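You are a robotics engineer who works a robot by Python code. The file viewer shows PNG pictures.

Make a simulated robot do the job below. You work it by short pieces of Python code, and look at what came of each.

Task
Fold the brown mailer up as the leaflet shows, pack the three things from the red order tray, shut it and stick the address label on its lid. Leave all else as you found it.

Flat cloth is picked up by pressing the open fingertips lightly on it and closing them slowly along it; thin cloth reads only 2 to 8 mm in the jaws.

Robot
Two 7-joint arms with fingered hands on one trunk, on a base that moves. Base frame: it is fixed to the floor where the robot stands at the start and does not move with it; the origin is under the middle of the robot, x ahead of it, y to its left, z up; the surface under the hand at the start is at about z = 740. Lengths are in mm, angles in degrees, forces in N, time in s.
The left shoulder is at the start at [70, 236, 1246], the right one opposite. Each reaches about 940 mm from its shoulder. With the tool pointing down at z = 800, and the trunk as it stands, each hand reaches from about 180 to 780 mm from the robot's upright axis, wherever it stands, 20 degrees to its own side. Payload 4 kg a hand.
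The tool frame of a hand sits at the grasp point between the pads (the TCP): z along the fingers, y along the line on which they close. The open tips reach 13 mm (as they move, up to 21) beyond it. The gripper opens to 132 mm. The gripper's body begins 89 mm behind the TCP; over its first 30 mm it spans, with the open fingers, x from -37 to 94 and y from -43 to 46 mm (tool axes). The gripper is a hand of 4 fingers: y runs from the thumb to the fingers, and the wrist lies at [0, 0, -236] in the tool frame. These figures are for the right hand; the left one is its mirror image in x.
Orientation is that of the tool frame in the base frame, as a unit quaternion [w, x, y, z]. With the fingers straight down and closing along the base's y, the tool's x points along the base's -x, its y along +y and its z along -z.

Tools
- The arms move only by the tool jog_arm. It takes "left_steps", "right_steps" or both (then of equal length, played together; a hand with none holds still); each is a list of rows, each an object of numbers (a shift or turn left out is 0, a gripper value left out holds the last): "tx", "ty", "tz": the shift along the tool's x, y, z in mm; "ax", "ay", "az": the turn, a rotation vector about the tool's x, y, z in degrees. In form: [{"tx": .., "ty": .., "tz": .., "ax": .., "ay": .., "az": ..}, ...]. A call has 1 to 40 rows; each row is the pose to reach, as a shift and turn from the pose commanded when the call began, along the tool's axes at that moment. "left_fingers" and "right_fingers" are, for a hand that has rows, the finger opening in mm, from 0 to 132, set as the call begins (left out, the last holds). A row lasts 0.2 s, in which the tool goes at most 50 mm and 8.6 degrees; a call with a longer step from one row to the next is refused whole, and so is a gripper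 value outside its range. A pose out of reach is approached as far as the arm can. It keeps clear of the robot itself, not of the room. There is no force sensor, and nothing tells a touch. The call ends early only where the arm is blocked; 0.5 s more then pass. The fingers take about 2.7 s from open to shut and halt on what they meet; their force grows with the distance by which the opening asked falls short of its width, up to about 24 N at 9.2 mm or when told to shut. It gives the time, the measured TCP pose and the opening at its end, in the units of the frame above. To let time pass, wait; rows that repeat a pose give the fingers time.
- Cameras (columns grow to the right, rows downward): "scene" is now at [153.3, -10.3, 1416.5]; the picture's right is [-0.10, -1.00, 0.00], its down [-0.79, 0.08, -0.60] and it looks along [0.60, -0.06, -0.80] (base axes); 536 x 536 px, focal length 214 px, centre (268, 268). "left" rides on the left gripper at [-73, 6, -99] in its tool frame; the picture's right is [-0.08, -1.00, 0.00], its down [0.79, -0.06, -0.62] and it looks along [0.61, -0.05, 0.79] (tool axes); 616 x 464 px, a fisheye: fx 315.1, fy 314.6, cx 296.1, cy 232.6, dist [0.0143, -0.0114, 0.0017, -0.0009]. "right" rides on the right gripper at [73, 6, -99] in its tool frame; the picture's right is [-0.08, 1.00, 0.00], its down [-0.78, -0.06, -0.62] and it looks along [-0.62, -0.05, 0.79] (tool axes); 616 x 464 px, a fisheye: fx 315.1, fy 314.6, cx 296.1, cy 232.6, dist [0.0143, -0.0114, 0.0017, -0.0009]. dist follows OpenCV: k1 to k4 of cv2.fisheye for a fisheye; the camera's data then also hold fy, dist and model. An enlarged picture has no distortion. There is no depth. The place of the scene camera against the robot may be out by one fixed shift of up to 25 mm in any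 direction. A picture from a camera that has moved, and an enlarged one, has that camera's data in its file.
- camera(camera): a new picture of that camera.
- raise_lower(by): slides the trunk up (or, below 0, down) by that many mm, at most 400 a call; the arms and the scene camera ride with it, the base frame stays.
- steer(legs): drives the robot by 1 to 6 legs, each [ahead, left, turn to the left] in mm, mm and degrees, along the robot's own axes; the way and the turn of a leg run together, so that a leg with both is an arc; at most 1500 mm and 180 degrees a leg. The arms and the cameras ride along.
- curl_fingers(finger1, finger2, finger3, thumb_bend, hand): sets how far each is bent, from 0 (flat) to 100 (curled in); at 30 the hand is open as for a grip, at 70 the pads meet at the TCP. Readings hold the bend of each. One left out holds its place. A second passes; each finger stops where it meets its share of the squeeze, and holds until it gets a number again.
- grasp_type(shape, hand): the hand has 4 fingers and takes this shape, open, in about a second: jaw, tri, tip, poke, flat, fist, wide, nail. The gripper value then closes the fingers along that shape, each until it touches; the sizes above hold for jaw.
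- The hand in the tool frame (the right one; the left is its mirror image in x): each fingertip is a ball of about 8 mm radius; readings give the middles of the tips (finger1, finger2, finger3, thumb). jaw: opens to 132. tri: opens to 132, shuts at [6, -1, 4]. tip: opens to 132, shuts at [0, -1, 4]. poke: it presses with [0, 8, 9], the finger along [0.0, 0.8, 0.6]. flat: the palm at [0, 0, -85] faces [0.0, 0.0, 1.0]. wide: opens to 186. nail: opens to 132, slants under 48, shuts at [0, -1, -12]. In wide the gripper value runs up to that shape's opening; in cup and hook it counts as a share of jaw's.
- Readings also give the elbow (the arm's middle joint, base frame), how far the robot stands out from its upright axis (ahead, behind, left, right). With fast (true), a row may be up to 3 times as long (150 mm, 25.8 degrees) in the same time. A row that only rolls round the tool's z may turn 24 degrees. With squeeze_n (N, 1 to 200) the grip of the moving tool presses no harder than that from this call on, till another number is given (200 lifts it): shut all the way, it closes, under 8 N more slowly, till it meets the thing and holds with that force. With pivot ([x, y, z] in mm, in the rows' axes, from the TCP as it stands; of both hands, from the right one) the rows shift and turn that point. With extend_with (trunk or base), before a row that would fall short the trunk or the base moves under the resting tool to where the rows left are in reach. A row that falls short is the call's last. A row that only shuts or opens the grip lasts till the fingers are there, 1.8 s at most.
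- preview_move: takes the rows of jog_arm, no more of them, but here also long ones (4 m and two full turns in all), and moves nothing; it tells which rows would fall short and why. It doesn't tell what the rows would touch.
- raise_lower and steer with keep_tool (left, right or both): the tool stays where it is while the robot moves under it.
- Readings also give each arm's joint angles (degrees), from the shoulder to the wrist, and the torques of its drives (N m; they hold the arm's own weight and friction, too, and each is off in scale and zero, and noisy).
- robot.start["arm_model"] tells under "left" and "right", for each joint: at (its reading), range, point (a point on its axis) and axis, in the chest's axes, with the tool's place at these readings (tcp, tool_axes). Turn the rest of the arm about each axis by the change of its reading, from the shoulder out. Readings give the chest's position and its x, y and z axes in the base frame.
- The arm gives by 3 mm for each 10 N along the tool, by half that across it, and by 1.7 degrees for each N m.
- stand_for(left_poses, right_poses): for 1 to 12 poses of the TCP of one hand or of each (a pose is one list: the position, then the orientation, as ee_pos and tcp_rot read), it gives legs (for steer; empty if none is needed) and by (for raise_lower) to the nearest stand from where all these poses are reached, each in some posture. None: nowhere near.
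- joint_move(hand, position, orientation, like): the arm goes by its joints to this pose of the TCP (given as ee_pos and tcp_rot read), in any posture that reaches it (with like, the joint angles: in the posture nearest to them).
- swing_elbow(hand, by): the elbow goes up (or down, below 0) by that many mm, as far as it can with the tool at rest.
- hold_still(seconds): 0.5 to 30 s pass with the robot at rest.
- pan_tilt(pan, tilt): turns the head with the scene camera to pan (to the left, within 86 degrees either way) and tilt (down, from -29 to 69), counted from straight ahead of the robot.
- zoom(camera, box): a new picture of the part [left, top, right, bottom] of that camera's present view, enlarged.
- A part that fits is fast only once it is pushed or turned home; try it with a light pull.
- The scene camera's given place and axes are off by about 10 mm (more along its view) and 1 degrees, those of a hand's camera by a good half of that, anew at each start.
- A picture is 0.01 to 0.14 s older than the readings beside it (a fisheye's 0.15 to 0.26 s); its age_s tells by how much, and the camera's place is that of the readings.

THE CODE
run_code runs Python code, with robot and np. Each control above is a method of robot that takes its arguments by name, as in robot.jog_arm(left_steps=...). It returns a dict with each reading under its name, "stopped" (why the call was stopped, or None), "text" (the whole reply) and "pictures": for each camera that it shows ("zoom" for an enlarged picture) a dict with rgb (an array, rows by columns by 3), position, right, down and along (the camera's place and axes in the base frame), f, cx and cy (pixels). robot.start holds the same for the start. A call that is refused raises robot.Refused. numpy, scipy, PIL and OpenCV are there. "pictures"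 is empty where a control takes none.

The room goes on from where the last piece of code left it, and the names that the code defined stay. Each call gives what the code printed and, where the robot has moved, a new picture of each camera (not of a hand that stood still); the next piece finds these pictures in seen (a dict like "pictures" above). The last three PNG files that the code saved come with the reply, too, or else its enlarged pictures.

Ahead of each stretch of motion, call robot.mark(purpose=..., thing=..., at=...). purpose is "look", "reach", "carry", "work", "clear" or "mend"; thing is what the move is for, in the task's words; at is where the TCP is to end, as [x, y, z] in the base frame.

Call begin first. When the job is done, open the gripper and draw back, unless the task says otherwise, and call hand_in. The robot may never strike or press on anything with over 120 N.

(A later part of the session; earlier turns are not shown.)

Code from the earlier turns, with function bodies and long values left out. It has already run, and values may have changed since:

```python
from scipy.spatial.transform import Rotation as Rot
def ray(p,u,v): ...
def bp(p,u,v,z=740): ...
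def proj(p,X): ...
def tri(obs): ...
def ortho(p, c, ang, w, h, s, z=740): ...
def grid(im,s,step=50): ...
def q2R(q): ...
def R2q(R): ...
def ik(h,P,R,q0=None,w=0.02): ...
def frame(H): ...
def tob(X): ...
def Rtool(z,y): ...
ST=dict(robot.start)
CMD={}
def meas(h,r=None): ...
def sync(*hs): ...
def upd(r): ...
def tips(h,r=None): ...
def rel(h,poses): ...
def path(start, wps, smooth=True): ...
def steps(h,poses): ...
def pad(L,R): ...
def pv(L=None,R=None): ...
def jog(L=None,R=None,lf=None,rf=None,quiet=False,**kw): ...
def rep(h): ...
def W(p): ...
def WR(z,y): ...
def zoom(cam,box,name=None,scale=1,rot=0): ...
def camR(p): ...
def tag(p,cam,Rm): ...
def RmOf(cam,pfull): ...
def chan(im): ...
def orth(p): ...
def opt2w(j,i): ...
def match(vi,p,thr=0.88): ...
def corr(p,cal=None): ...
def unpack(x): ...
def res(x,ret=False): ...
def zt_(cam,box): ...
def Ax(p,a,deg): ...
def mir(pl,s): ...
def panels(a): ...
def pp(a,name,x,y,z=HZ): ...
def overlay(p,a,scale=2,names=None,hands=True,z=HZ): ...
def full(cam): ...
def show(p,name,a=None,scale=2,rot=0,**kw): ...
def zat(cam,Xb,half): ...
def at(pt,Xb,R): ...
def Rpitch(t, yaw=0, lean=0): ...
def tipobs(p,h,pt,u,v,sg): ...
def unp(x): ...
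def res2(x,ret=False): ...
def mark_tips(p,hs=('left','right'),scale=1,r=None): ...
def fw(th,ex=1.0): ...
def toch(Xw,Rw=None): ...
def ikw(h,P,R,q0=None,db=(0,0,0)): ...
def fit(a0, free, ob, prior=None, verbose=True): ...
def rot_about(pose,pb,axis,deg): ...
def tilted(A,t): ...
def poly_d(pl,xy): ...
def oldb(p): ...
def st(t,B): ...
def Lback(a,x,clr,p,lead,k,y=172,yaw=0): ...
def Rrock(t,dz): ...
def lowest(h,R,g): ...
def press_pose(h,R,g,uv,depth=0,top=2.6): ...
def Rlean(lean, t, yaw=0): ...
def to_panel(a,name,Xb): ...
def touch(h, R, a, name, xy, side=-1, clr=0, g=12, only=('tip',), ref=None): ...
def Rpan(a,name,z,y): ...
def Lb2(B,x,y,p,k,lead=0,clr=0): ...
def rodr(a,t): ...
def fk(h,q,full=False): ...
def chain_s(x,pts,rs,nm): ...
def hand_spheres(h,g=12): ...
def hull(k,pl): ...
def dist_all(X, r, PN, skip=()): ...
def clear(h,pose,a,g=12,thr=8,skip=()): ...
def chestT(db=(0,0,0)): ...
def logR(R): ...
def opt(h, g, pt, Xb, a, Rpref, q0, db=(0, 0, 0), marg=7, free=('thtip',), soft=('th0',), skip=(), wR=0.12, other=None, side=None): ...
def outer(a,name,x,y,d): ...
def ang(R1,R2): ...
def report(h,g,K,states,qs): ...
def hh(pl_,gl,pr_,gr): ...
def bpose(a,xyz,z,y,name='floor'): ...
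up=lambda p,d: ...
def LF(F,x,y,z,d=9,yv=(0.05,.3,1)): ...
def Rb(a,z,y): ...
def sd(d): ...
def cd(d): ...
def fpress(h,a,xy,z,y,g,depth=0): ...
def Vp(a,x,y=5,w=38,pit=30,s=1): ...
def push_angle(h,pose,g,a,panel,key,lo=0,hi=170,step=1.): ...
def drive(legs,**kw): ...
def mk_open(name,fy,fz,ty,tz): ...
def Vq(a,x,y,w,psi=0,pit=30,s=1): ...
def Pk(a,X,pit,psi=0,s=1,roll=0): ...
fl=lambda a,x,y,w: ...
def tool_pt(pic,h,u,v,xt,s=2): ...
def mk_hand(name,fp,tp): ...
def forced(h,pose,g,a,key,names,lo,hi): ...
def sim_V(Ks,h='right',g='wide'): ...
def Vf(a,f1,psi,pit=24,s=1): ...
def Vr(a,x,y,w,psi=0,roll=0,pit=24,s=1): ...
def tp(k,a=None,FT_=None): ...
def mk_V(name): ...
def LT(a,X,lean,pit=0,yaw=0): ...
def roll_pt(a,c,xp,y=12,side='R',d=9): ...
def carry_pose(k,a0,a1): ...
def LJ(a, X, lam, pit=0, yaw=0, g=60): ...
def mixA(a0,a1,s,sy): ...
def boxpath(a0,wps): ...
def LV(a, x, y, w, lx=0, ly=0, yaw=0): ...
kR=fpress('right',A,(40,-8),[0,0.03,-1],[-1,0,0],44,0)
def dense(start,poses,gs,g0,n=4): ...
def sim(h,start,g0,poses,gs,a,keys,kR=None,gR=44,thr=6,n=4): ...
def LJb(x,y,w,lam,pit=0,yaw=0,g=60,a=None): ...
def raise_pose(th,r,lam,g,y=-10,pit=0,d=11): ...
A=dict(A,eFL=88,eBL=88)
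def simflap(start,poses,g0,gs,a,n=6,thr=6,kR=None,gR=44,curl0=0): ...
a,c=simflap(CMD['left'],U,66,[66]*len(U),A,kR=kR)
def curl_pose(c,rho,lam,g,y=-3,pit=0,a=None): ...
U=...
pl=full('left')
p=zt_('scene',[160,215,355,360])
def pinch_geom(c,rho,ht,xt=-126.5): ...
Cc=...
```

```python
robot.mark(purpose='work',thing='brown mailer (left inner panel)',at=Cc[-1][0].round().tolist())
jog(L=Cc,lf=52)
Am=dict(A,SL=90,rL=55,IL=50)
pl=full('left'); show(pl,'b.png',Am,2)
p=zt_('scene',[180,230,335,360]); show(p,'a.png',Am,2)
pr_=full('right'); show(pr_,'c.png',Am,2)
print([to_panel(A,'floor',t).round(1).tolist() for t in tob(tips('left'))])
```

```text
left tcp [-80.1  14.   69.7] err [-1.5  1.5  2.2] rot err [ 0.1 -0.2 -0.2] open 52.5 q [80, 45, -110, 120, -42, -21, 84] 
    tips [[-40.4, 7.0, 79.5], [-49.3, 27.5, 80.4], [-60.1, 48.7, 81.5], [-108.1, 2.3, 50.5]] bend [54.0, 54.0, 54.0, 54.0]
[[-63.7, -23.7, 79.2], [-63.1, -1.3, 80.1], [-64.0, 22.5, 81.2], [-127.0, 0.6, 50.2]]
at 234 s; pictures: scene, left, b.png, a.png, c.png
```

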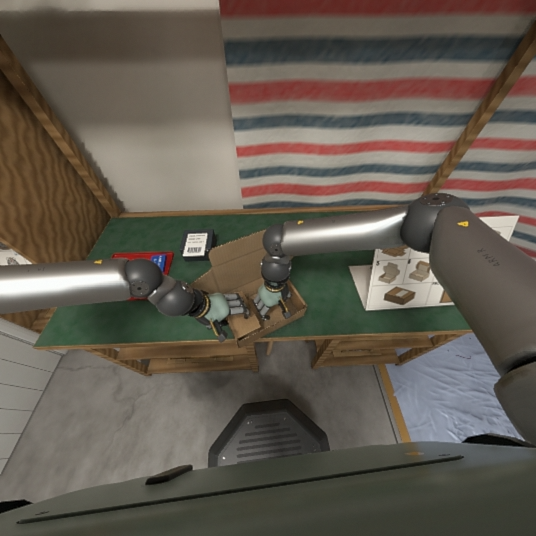

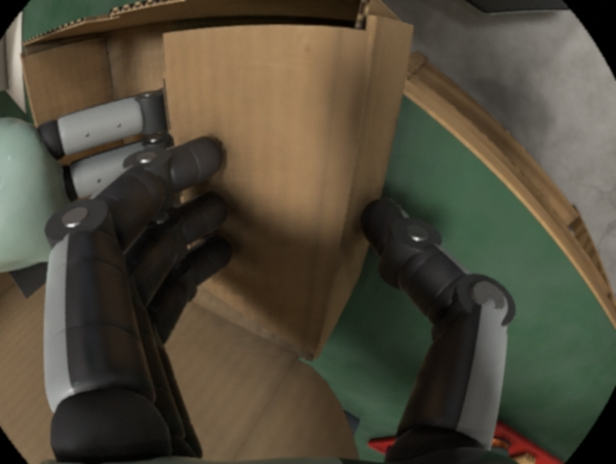

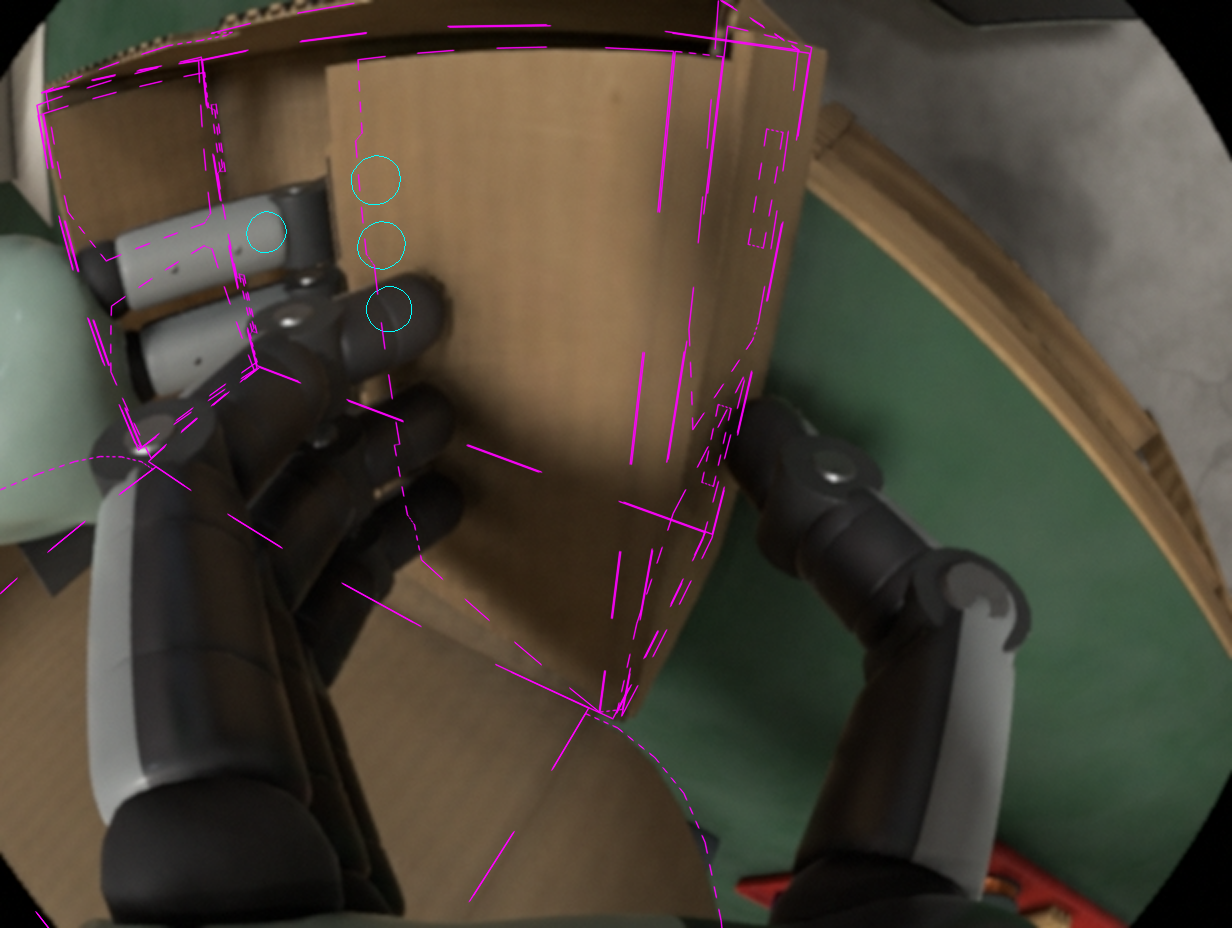

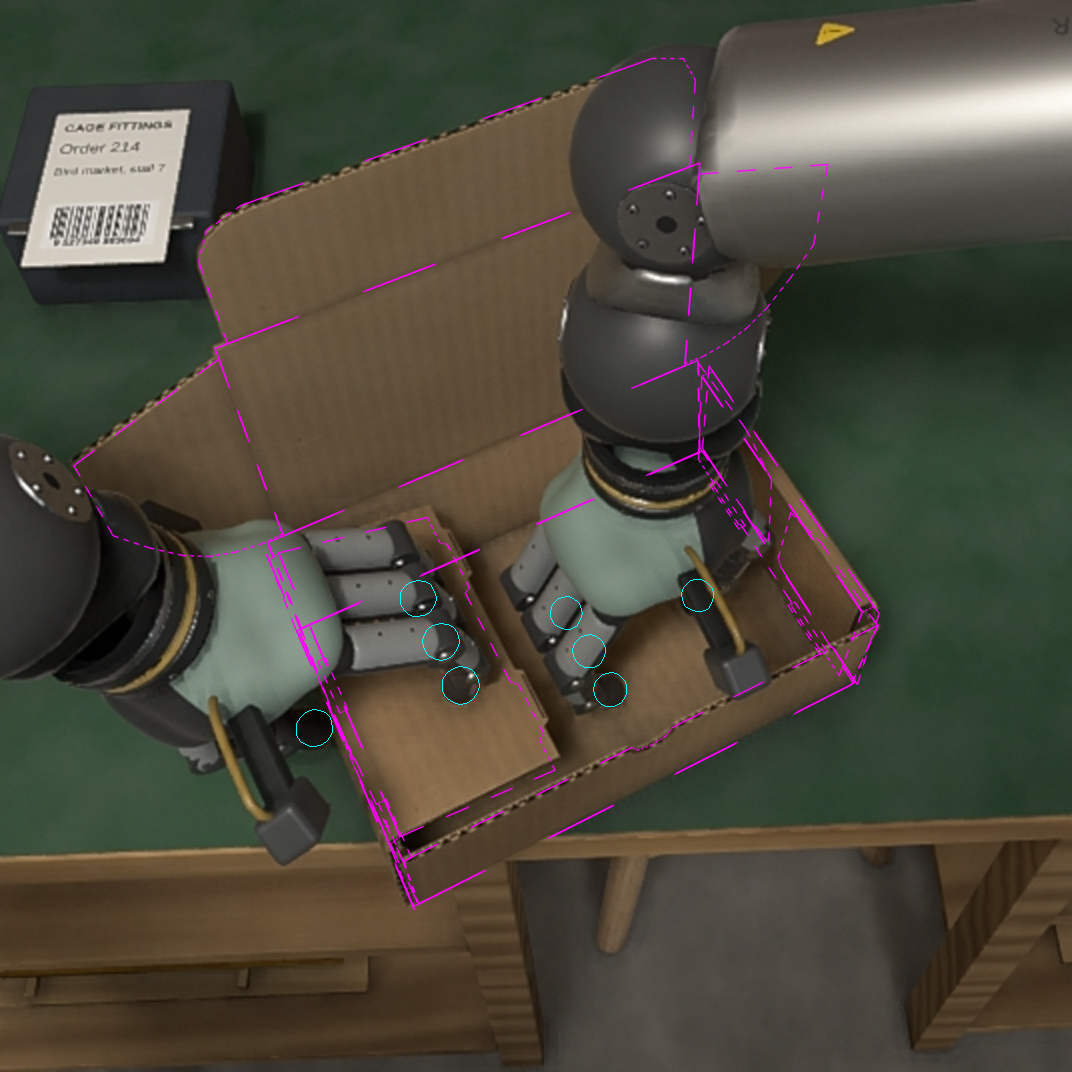

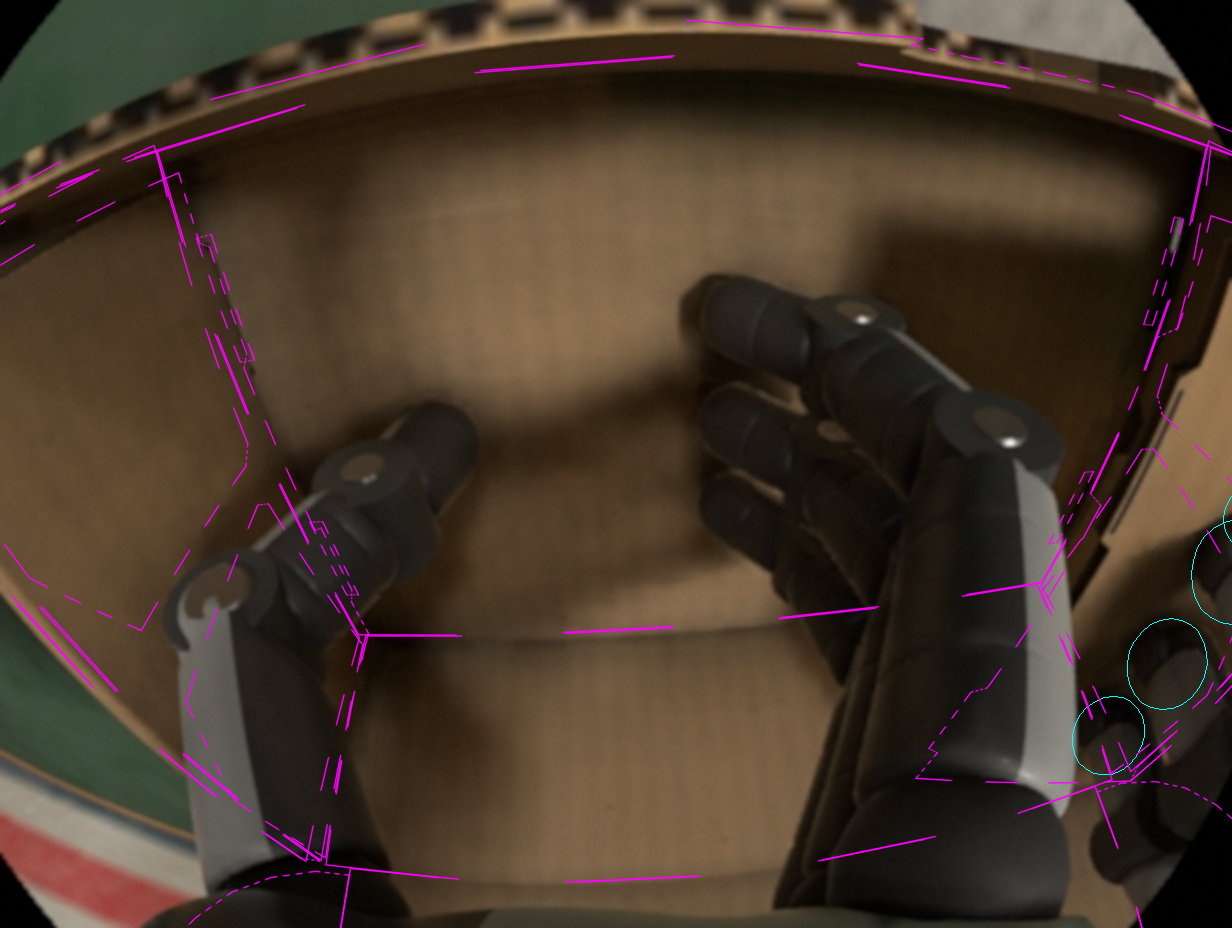

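```python
def thumb_gap(k,g,a):
    S,nm=hand_spheres('left',g); X=tob(k[0]+S[:,:3]@k[1].T); PN=panels(a); D=dist_all(X,S[:,3],{n:PN[n] for n in('SL','rL')})
    n=min(('SL','rL'),key=lambda n:D[n].min()); i=D[n].argmin(); return D[n][i],n,nm[i],to_panel(a,'floor',X[i]).round().astype(int).tolist()
def solve_g(c,rho,lam,pit=2):
    X,aa=roll_pt(dict(A,SL=90),c,199+rho,-1,'L',8)
    for g in range(90,-1,-2):
        k=LJ(A,X,lam,pit,0,g); d=thumb_gap(k,g,aa)
        if d[0]<=0: break
    return g,d[1:],to_panel(A,'floor',X).round().tolist(),k,aa
kW=bpose(A,(113,-8,48),[-0.1,0.02,-1],[-1,0,0])
print(clear('right',kW,A,8,10),ikw('right',*kW)[0].round())
for c,rho in [(125,52),(140,57),(150,60),(160,61),(170,60),(180,58)]:
    for lam in ((10,0,-10) if c<145 else (-10,-20,-28,-36)):
        g,d,X,k,aa=solve_g(c,rho,lam)
        print(c,rho,lam,'g',g,d,X,{k_:v for k_,v in clear('left',k,aa,g,5,skip=('SL','rL','IL','eFL','eBL')).items()},hh(k,g,kW,8),ikw('left',*k)[0].round().astype(int).tolist())
S,nm=hand_spheres('left',20); print([(n,s.round().tolist()) for n,s in zip(nm,S) if n.startswith('th')])
```

```text
{'eFR': ('thtip', 1), 'eBR': ('f3tip', 4), 'SR': ('thtip', -2), 'IR': ('f3tip', 1)} [  87.   29. -112.   94.  -62.   -1.   43.]
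125 52 10 g 46 ('SL', 'thtip', [-126, -1, 48]) [-63.0, -1.0, 58.0] {} ('f31', 'f32', 117) [85, 29, -110, 112, -61, -16, 100]
125 52 0 g 46 ('SL', 'thtip', [-127, -1, 59]) [-63.0, -1.0, 58.0] {} ('f12', 'f12', 108) [93, 17, -118, 106, -64, -6, 108]
125 52 -10 g 46 ('SL', 'thtip', [-126, -1, 70]) [-63.0, -1.0, 58.0] {} ('wrist', 'wrist', 82) [97, 6, -124, 99, -66, 5, 112]
140 57 10 g 42 ('SL', 'thtip', [-126, -1, 33]) [-67.0, -1.0, 42.0] {} ('f32', 'f32', 119) [81, 29, -109, 110, -61, -18, 97]
140 57 0 g 42 ('SL', 'thtip', [-127, -1, 43]) [-67.0, -1.0, 42.0] {} ('f32', 'f32', 110) [90, 18, -118, 105, -64, -8, 107]
140 57 -10 g 44 ('SL', 'thtip', [-127, -1, 54]) [-67.0, -1.0, 42.0] {} ('wrist', 'wrist', 84) [95, 6, -124, 98, -66, 2, 111]
150 60 -10 g 38 ('SL', 'thtip', [-127, -1, 42]) [-73.0, -1.0, 32.0] {} ('wrist', 'wrist', 85) [93, 7, -124, 97, -67, 1, 110]
150 60 -20 g 40 ('SL', 'thtip', [-126, -2, 52]) [-73.0, -1.0, 32.0] {} ('wrist', 'wrist', 36) [95, -4, -129, 88, -70, 12, 111]
150 60 -28 g 46 ('SL', 'th0', [-128, -3, 78]) [-73.0, -1.0, 32.0] {} ('wrist', 'wrist', 0) [95, -13, -134, 79, -74, 21, 108]
150 60 -36 g 52 ('SL', 'th0', [-127, -3, 79]) [-73.0, -1.0, 32.0] {} ('wrist', 'wrist', -34) [92, -21, -140, 68, -79, 30, 103]
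160 61 -10 g 30 ('SL', 'thtip', [-127, -1, 34]) [-81.0, -1.0, 24.0] {} ('wrist', 'wrist', 89) [92, 7, -124, 97, -67, 0, 110]
160 61 -20 g 32 ('SL', 'thtip', [-127, -2, 42]) [-81.0, -1.0, 24.0] {} ('wrist', 'wrist', 40) [94, -4, -129, 88, -70, 11, 110]
160 61 -28 g 38 ('SL', 'th1', [-128, -3, 81]) [-81.0, -1.0, 24.0] {} ('wrist', 'wrist', 4) [93, -12, -134, 79, -74, 20, 108]
160 61 -36 g 44 ('SL', 'th0', [-128, -3, 77]) [-81.0, -1.0, 24.0] {} ('wrist', 'wrist', -29) [91, -21, -140, 68, -79, 29, 103]
170 60 -10 g 20 ('SL', 'thtip', [-127, -1, 28]) [-91.0, -1.0, 20.0] {} ('wrist', 'wrist', 93) [91, 8, -124, 97, -67, -1, 109]
170 60 -20 g 22 ('SL', 'thtip', [-127, -2, 35]) [-91.0, -1.0, 20.0] {} ('wrist', 'wrist', 45) [93, -3, -129, 88, -70, 10, 110]
170 60 -28 g 26 ('SL', 'th1', [-129, -3, 80]) [-91.0, -1.0, 20.0] {} ('wrist', 'wrist', 9) [92, -11, -134, 79, -74, 18, 108]
170 60 -36 g 34 ('SL', 'th1', [-127, -3, 81]) [-91.0, -1.0, 20.0] {} ('wrist', 'wrist', -25) [90, -20, -140, 69, -79, 27, 103]
180 58 -10 g 8 ('SL', 'thtip', [-126, -1, 25]) [-101.0, -1.0, 20.0] {} ('wrist', 'wrist', 97) [91, 9, -124, 98, -67, -2, 109]
180 58 -20 g 10 ('SL', 'thtip', [-126, -1, 30]) [-101.0, -1.0, 20.0] {} ('wrist', 'wrist', 49) [92, -2, -129, 89, -70, 9, 110]
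180 58 -28 g 12 ('SL', 'thtip', [-126, -2, 34]) [-101.0, -1.0, 20.0] {} ('wrist', 'wrist', 13) [92, -11, -134, 79, -74, 18, 108]
180 58 -36 g 22 ('SL', 'th1', [-128, -3, 82]) [-101.0, -1.0, 20.0] {} ('wrist', 'wrist', -21) [90, -19, -140, 69, -79, 26, 103]
[('thtip', [-0.0, -19.0, 4.0, 9.0]), ('th0', [-0.0, -22.0, -1.0, 9.0]), ('th0', [-0.0, -26.0, -5.0, 10.0]), ('th0', [-0.0, -29.0, -10.0, 10.0]), ('th1', [-0.0, -32.0, -14.0, 10.0]), ('th1', [-0.0, -35.0, -22.0, 11.0]), ('th1', [-0.0, -39.0, -30.0, 11.0]), ('th1', [-0.0, -42.0, -38.0, 12.0]), ('th2', [-0.0, -45.0, -46.0, 12.0]), ('th2', [-0.0, -42.0, -57.0, 12.0]), ('th2', [-0.0, -40.0, -67.0, 12.0]), ('th2', [-0.0, -37.0, -78.0, 13.0])]
at 234 s; pictures: none, as the robot has not moved
```

```python
def RW(a,x,y,w,lean,ly=1): return bpose(a,(x,y,w),[-sd(lean),sd(ly),-cd(lean)],[-1,0,0])
kW=RW(A,113.0,-8,54,18)
R1=path(CMD['right'],[(*RW(A,40,-8,45,0),2),(*RW(A,58,-8,98,1),2),(*RW(A,108,-8,106,9),2),(*kW,3)])
print(steps('right',R1))
Am=dict(A,SL=90,rL=52,IL=46)
D,G=dense(CMD['right'],R1,[44]*len(R1),44,3)
bad=[(i,clear('right',k,Am,44,4)) for i,k in enumerate(D)][3:]; bad=[b for b in bad if b[1]]; print(bad)
print([hh(CMD['left'],52,k,44)[2] for k in R1],clear('right',kW,A,8,10))
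if not bad:
    robot.mark(purpose='reach',thing='brown mailer (right wall)',at=kW[0].round().tolist())
    jog(R=R1,quiet=True)
    jog(R=[kW],rf=0,squeeze_n=200)
    p=zt_('scene',[180,230,335,360]); show(p,'a.png',Am,2)
    print([to_panel(A,'floor',t).round(1).tolist() for t in tob(tips('right'))])
    rep('left')
```

```text
(np.float64(30.9), np.float64(4.0))
[]
[42, 41, 50, 66, 96, 120, 123, 125, 126] {'eFR': ('thtip', -1), 'eBR': ('f3tip', 5), 'SR': ('thtip', -3), 'rR': ('f30', 10), 'IR': ('f3tip', 1)}
right tcp [110.7  95.7  56.9] err [-2.6  0.   2.6] rot err [ 0.6 -0.   0.5] open 9.1 q [84, 37, -106, 94, -58, 7, 35] 
    tips [[115.4, 72.4, 52.9], [105.7, 93.4, 54.5], [95.8, 114.7, 53.4], [125.5, 103.0, 49.5]] bend [72.0, 72.0, 72.0, 64.0]
[[105.2, -29.9, 52.6], [105.2, -6.9, 54.2], [105.2, 16.7, 53.1], [127.2, -6.4, 49.2]]
left tcp [-81.5  14.2  68.3] err [-2.9  1.7  0.8] rot err [-0.  -0.3 -0.1] open 51.8 q [81, 45, -109, 121, -43, -21, 84] 
    tips [[-41.8, 6.4, 78.3], [-50.8, 27.9, 79.1], [-61.6, 49.0, 80.0], [-109.7, 1.7, 50.1]] bend [54.0, 54.0, 54.0, 54.0]
at 239 s; pictures: scene, right, a.png
```

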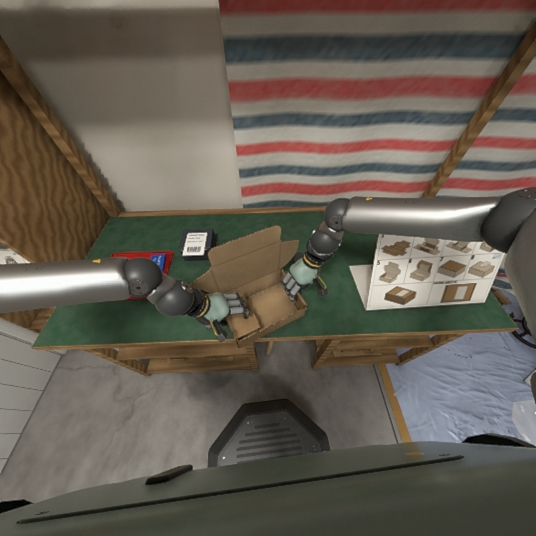

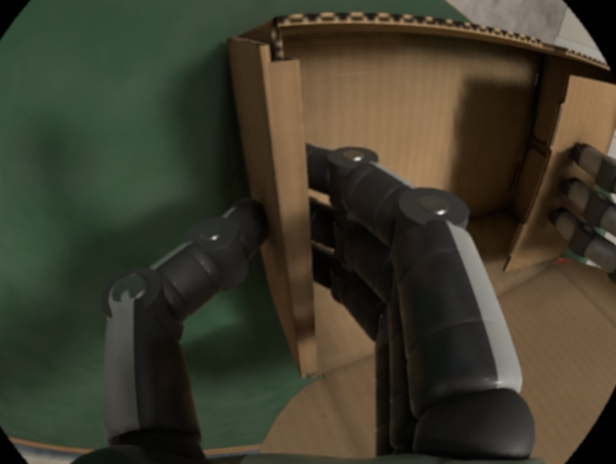

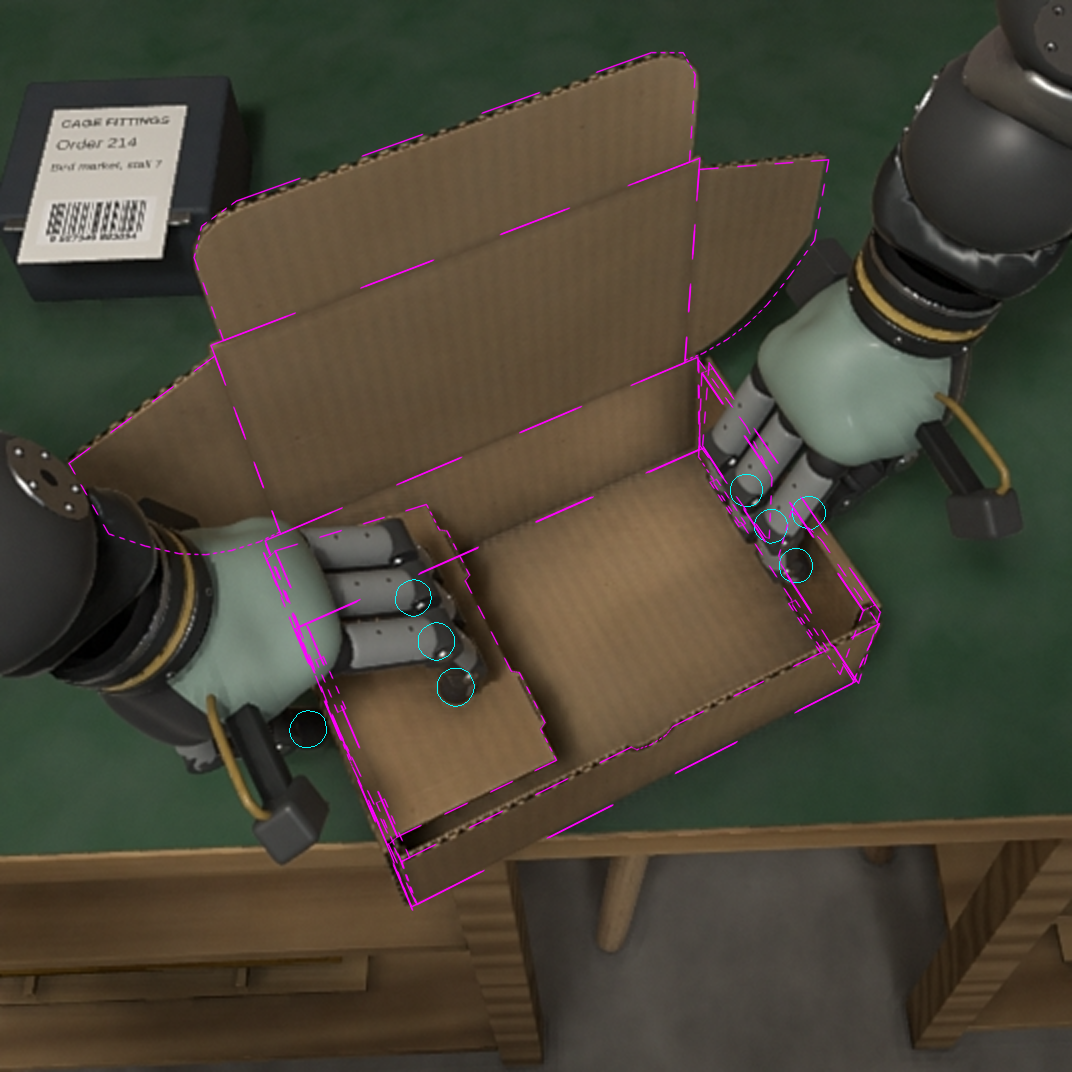

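```python
A=dict(A,u=7.8,v=55.5)
Ca=[curl_pose(c,rho,lam,43,-2,2) for c,rho,lam in [(114,47,19),(125,51,12),(135,54,4.5),(142,57,-3),(147,59,-11),(151,60,-18.5),(153,60,-25)]]
print(steps('left',Ca))
for k,(c) in zip(Ca,(114,125,135,142,147,151,153)):
    aa=roll_pt(dict(A,SL=90),c,250,0,'L',8)[1]; d=thumb_gap(k,43,aa); print(c,round(d[0],1),d[1:],hh(k,43,kW,8))
pv(L=Ca)
robot.mark(purpose='work',thing='brown mailer (left inner panel)',at=Ca[-1][0].round().tolist())
jog(L=Ca,lf=43)
Am=dict(A,SL=90,rL=79,IL=73)
pl=full('left'); show(pl,'b.png',Am,2)
p=zt_('scene',[180,230,335,360]); show(p,'a.png',Am,2)
pr_=zt_('right',[440,20,616,280]); show(pr_,'c.png',Am,2)
print([to_panel(A,'floor',t).round(1).tolist() for t in tob(tips('left'))]); rep('right')
```

```text
(np.float64(7.9), np.float64(8.0))
114 -5.1 ('SL', 'thtip', [-122, -1, 52]) ('f31', 'f32', 132)
125 -4.0 ('SL', 'thtip', [-124, -2, 47]) ('f31', 'f32', 129)
135 -0.9 ('SL', 'thtip', [-127, -2, 45]) ('f32', 'f32', 124)
142 1.3 ('SL', 'thtip', [-129, -2, 45]) ('f32', 'f31', 120)
147 2.5 ('SL', 'thtip', [-130, -2, 47]) ('f12', 'f12', 114)
151 2.9 ('SL', 'thtip', [-130, -3, 51]) ('wrist', 'wrist', 93)
153 1.7 ('SL', 'th1', [-131, -4, 77]) ('wrist', 'wrist', 62)
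L steps 7 (np.float64(7.9), np.float64(8.0))
every row is in reach
left fingertips at the last pose, as now bent (base frame): [[480.0, -159.0, 768.0], [496.0, -142.0, 769.0], [512.0, -125.0, 770.0], [450.0, -99.0, 799.0]]
left tcp [-83.2  13.4  46.3] err [-1.4  2.4 -0.4] rot err [-0.2  0.   0.1] open 37.6 q [91, -6, -126, 82, -79, 12, 108] 
    tips [[-53.6, 2.7, 30.1], [-62.3, 23.7, 30.0], [-73.8, 43.9, 31.6], [-108.6, 1.4, 55.2]] bend [59.0, 59.0, 59.0, 59.0]
[[-77.9, -22.0, 29.8], [-77.0, 0.7, 29.7], [-78.9, 23.8, 31.3], [-128.3, -0.1, 54.9]]
right tcp [112.4  94.2  55.2] err [-0.9 -1.4  0.9] rot err [0.6 0.1 0.3] open 9.1 q [83, 37, -106, 94, -58, 7, 34] 
    tips [[117.0, 71.0, 51.2], [107.8, 92.2, 52.5], [97.6, 113.4, 51.7], [127.2, 101.6, 47.8]] bend [72.0, 72.0, 72.0, 64.0]
at 241 s; pictures: scene, left, b.png, a.png, c.png
```

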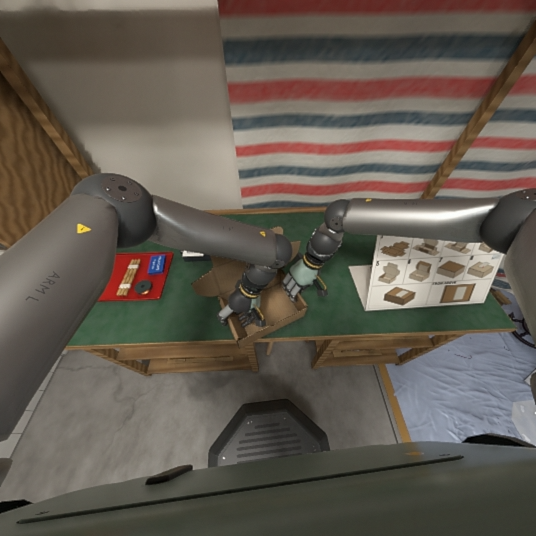

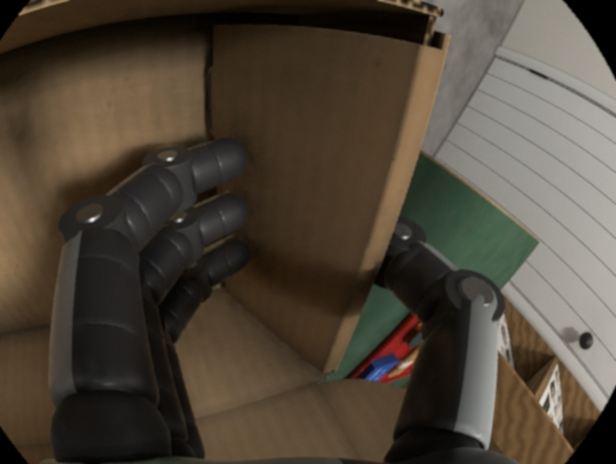

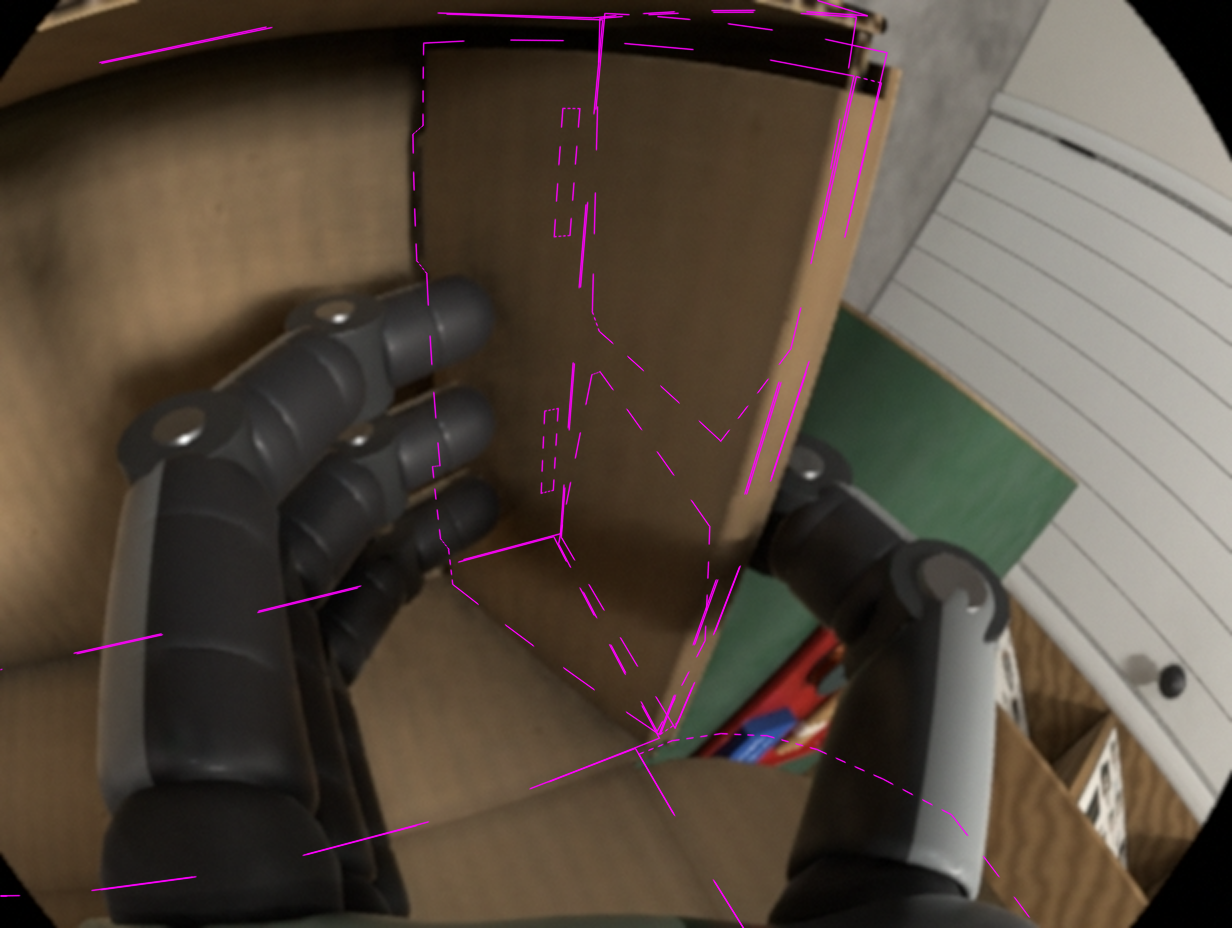

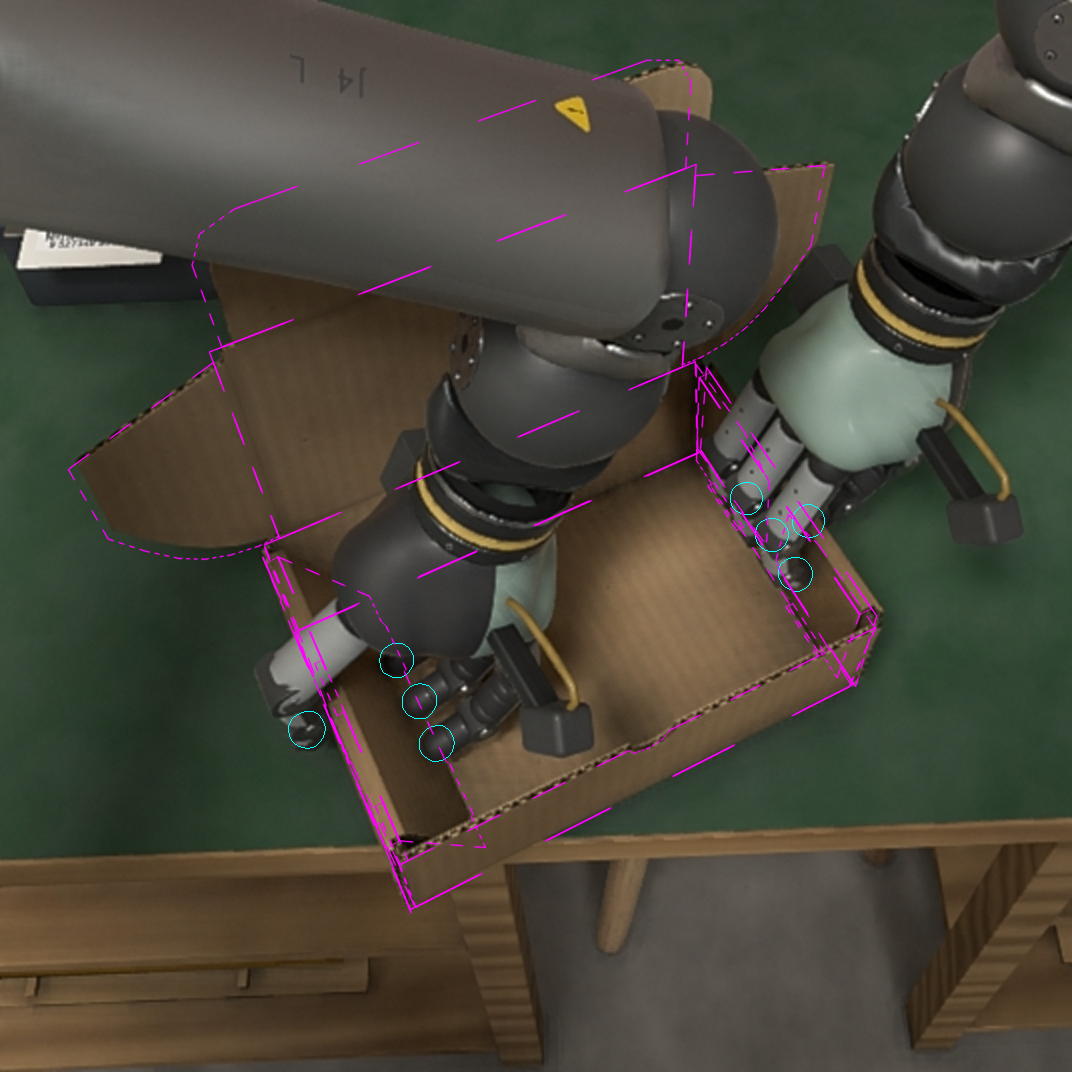

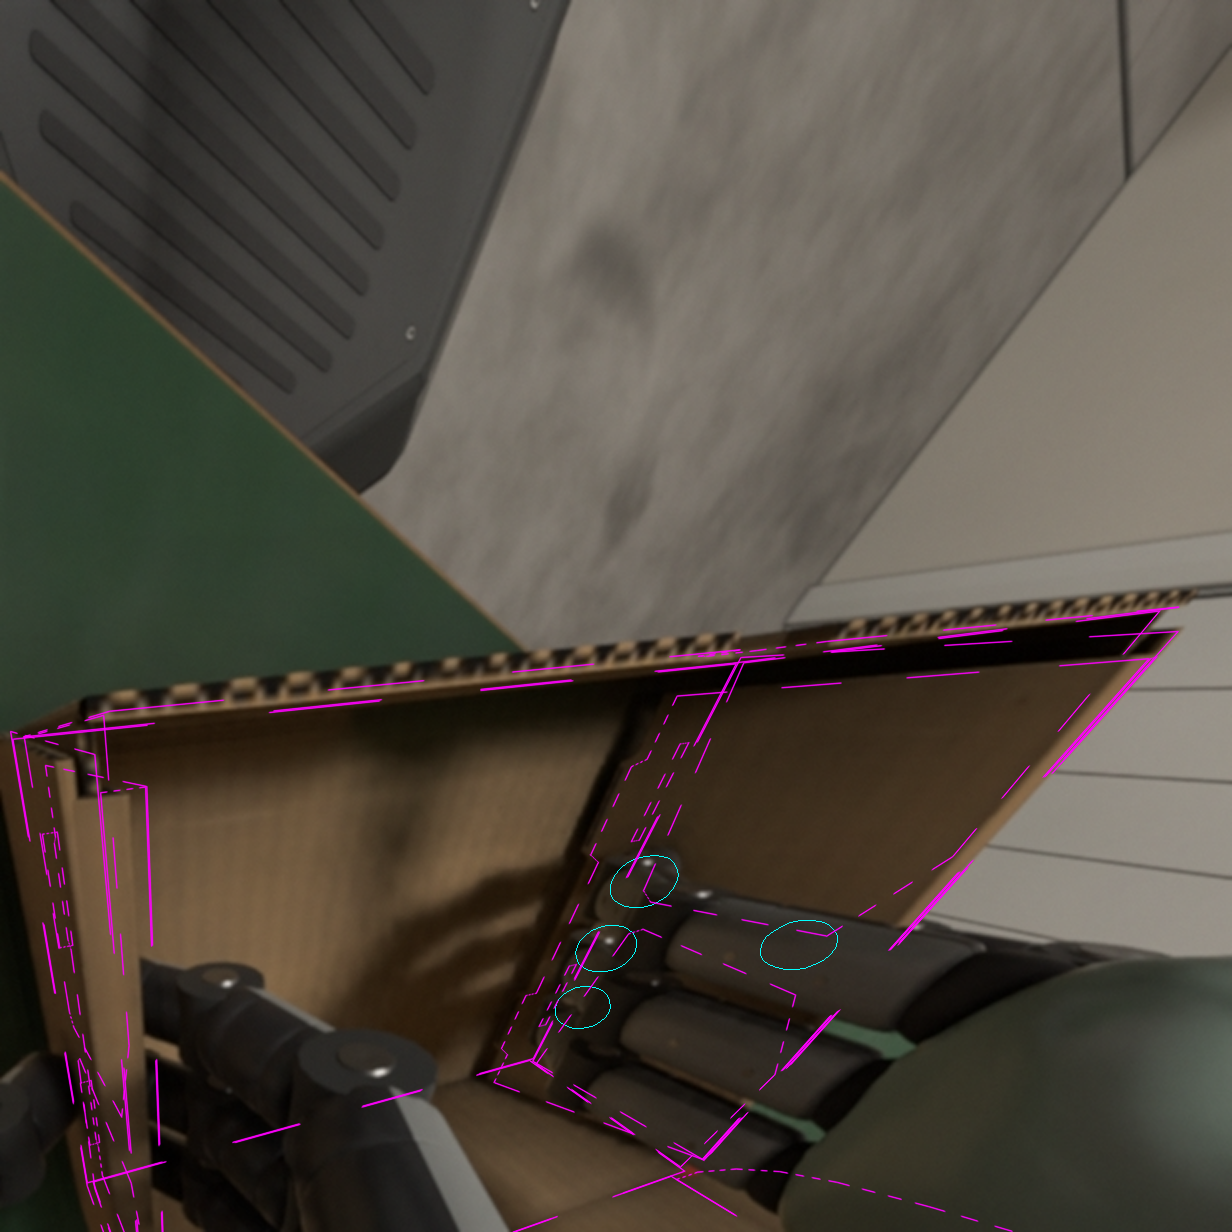

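```python
Cb=[LJb(x,-2,w,-25,2,0,g) for x,w,g in [(-81,23.5,29),(-90,22,20),(-100,24,12),(-101,25,11)]]
print(steps('left',Cb),[to_panel(A,'floor',tob(k[0])).round(1).tolist() for k in Cb])
robot.mark(purpose='work',thing='brown mailer (left tabs into the slots)',at=Cb[-1][0].round().tolist())
jog(L=Cb,lf=0,squeeze_n=200)
Am=dict(A,SL=90,rL=90,IL=90)
pl=full('left'); show(pl,'b.png',Am,2)
p=zt_('scene',[180,230,335,360]); show(p,'a.png',Am,2)
pr_=zt_('right',[470,60,616,260]); show(pr_,'c.png',None,2)
print([to_panel(A,'floor',t).round(1).tolist() for t in tob(tips('left'))]); rep('right'); rep('left')
```

```text
(np.float64(8.9), 0) [[-99.3, -2.5, 37.5], [-104.2, -2.4, 34.1], [-110.6, -2.4, 34.4], [-111.1, -2.4, 35.2]]
left tcp [-92.8   8.9  36.6] err [-0.7  2.4  1.1] rot err [ 0.1 -0.1  0. ] open 26.1 q [92, -6, -129, 85, -75, 13, 110] 
    tips [[-69.8, -5.4, 25.6], [-79.2, 15.7, 26.8], [-88.7, 36.9, 27.4], [-107.3, 2.4, 43.0]] bend [64.0, 65.0, 65.0, 63.0]
[[-96.0, -22.6, 25.3], [-95.6, 0.5, 26.5], [-95.4, 23.7, 27.1], [-126.8, 0.3, 42.7]]
right tcp [112.2  95.2  56.2] err [-1.1 -0.4  1.9] rot err [0.6 0.1 0.3] open 9.1 q [83, 37, -106, 94, -58, 7, 34] 
    tips [[116.8, 71.9, 52.2], [106.8, 92.2, 53.7], [97.4, 114.3, 52.7], [127.0, 102.5, 48.8]] bend [71.0, 72.0, 72.0, 64.0]
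left tcp [-92.8   8.9  36.6] err [-0.7  2.4  1.1] rot err [ 0.1 -0.1  0. ] open 26.1 q [92, -6, -129, 85, -75, 13, 110] 
    tips [[-69.8, -5.4, 25.6], [-79.2, 15.7, 26.8], [-88.7, 36.9, 27.4], [-107.3, 2.4, 43.0]] bend [64.0, 65.0, 65.0, 63.0]
at 242 s; pictures: scene, left, b.png, a.png, c.png
```

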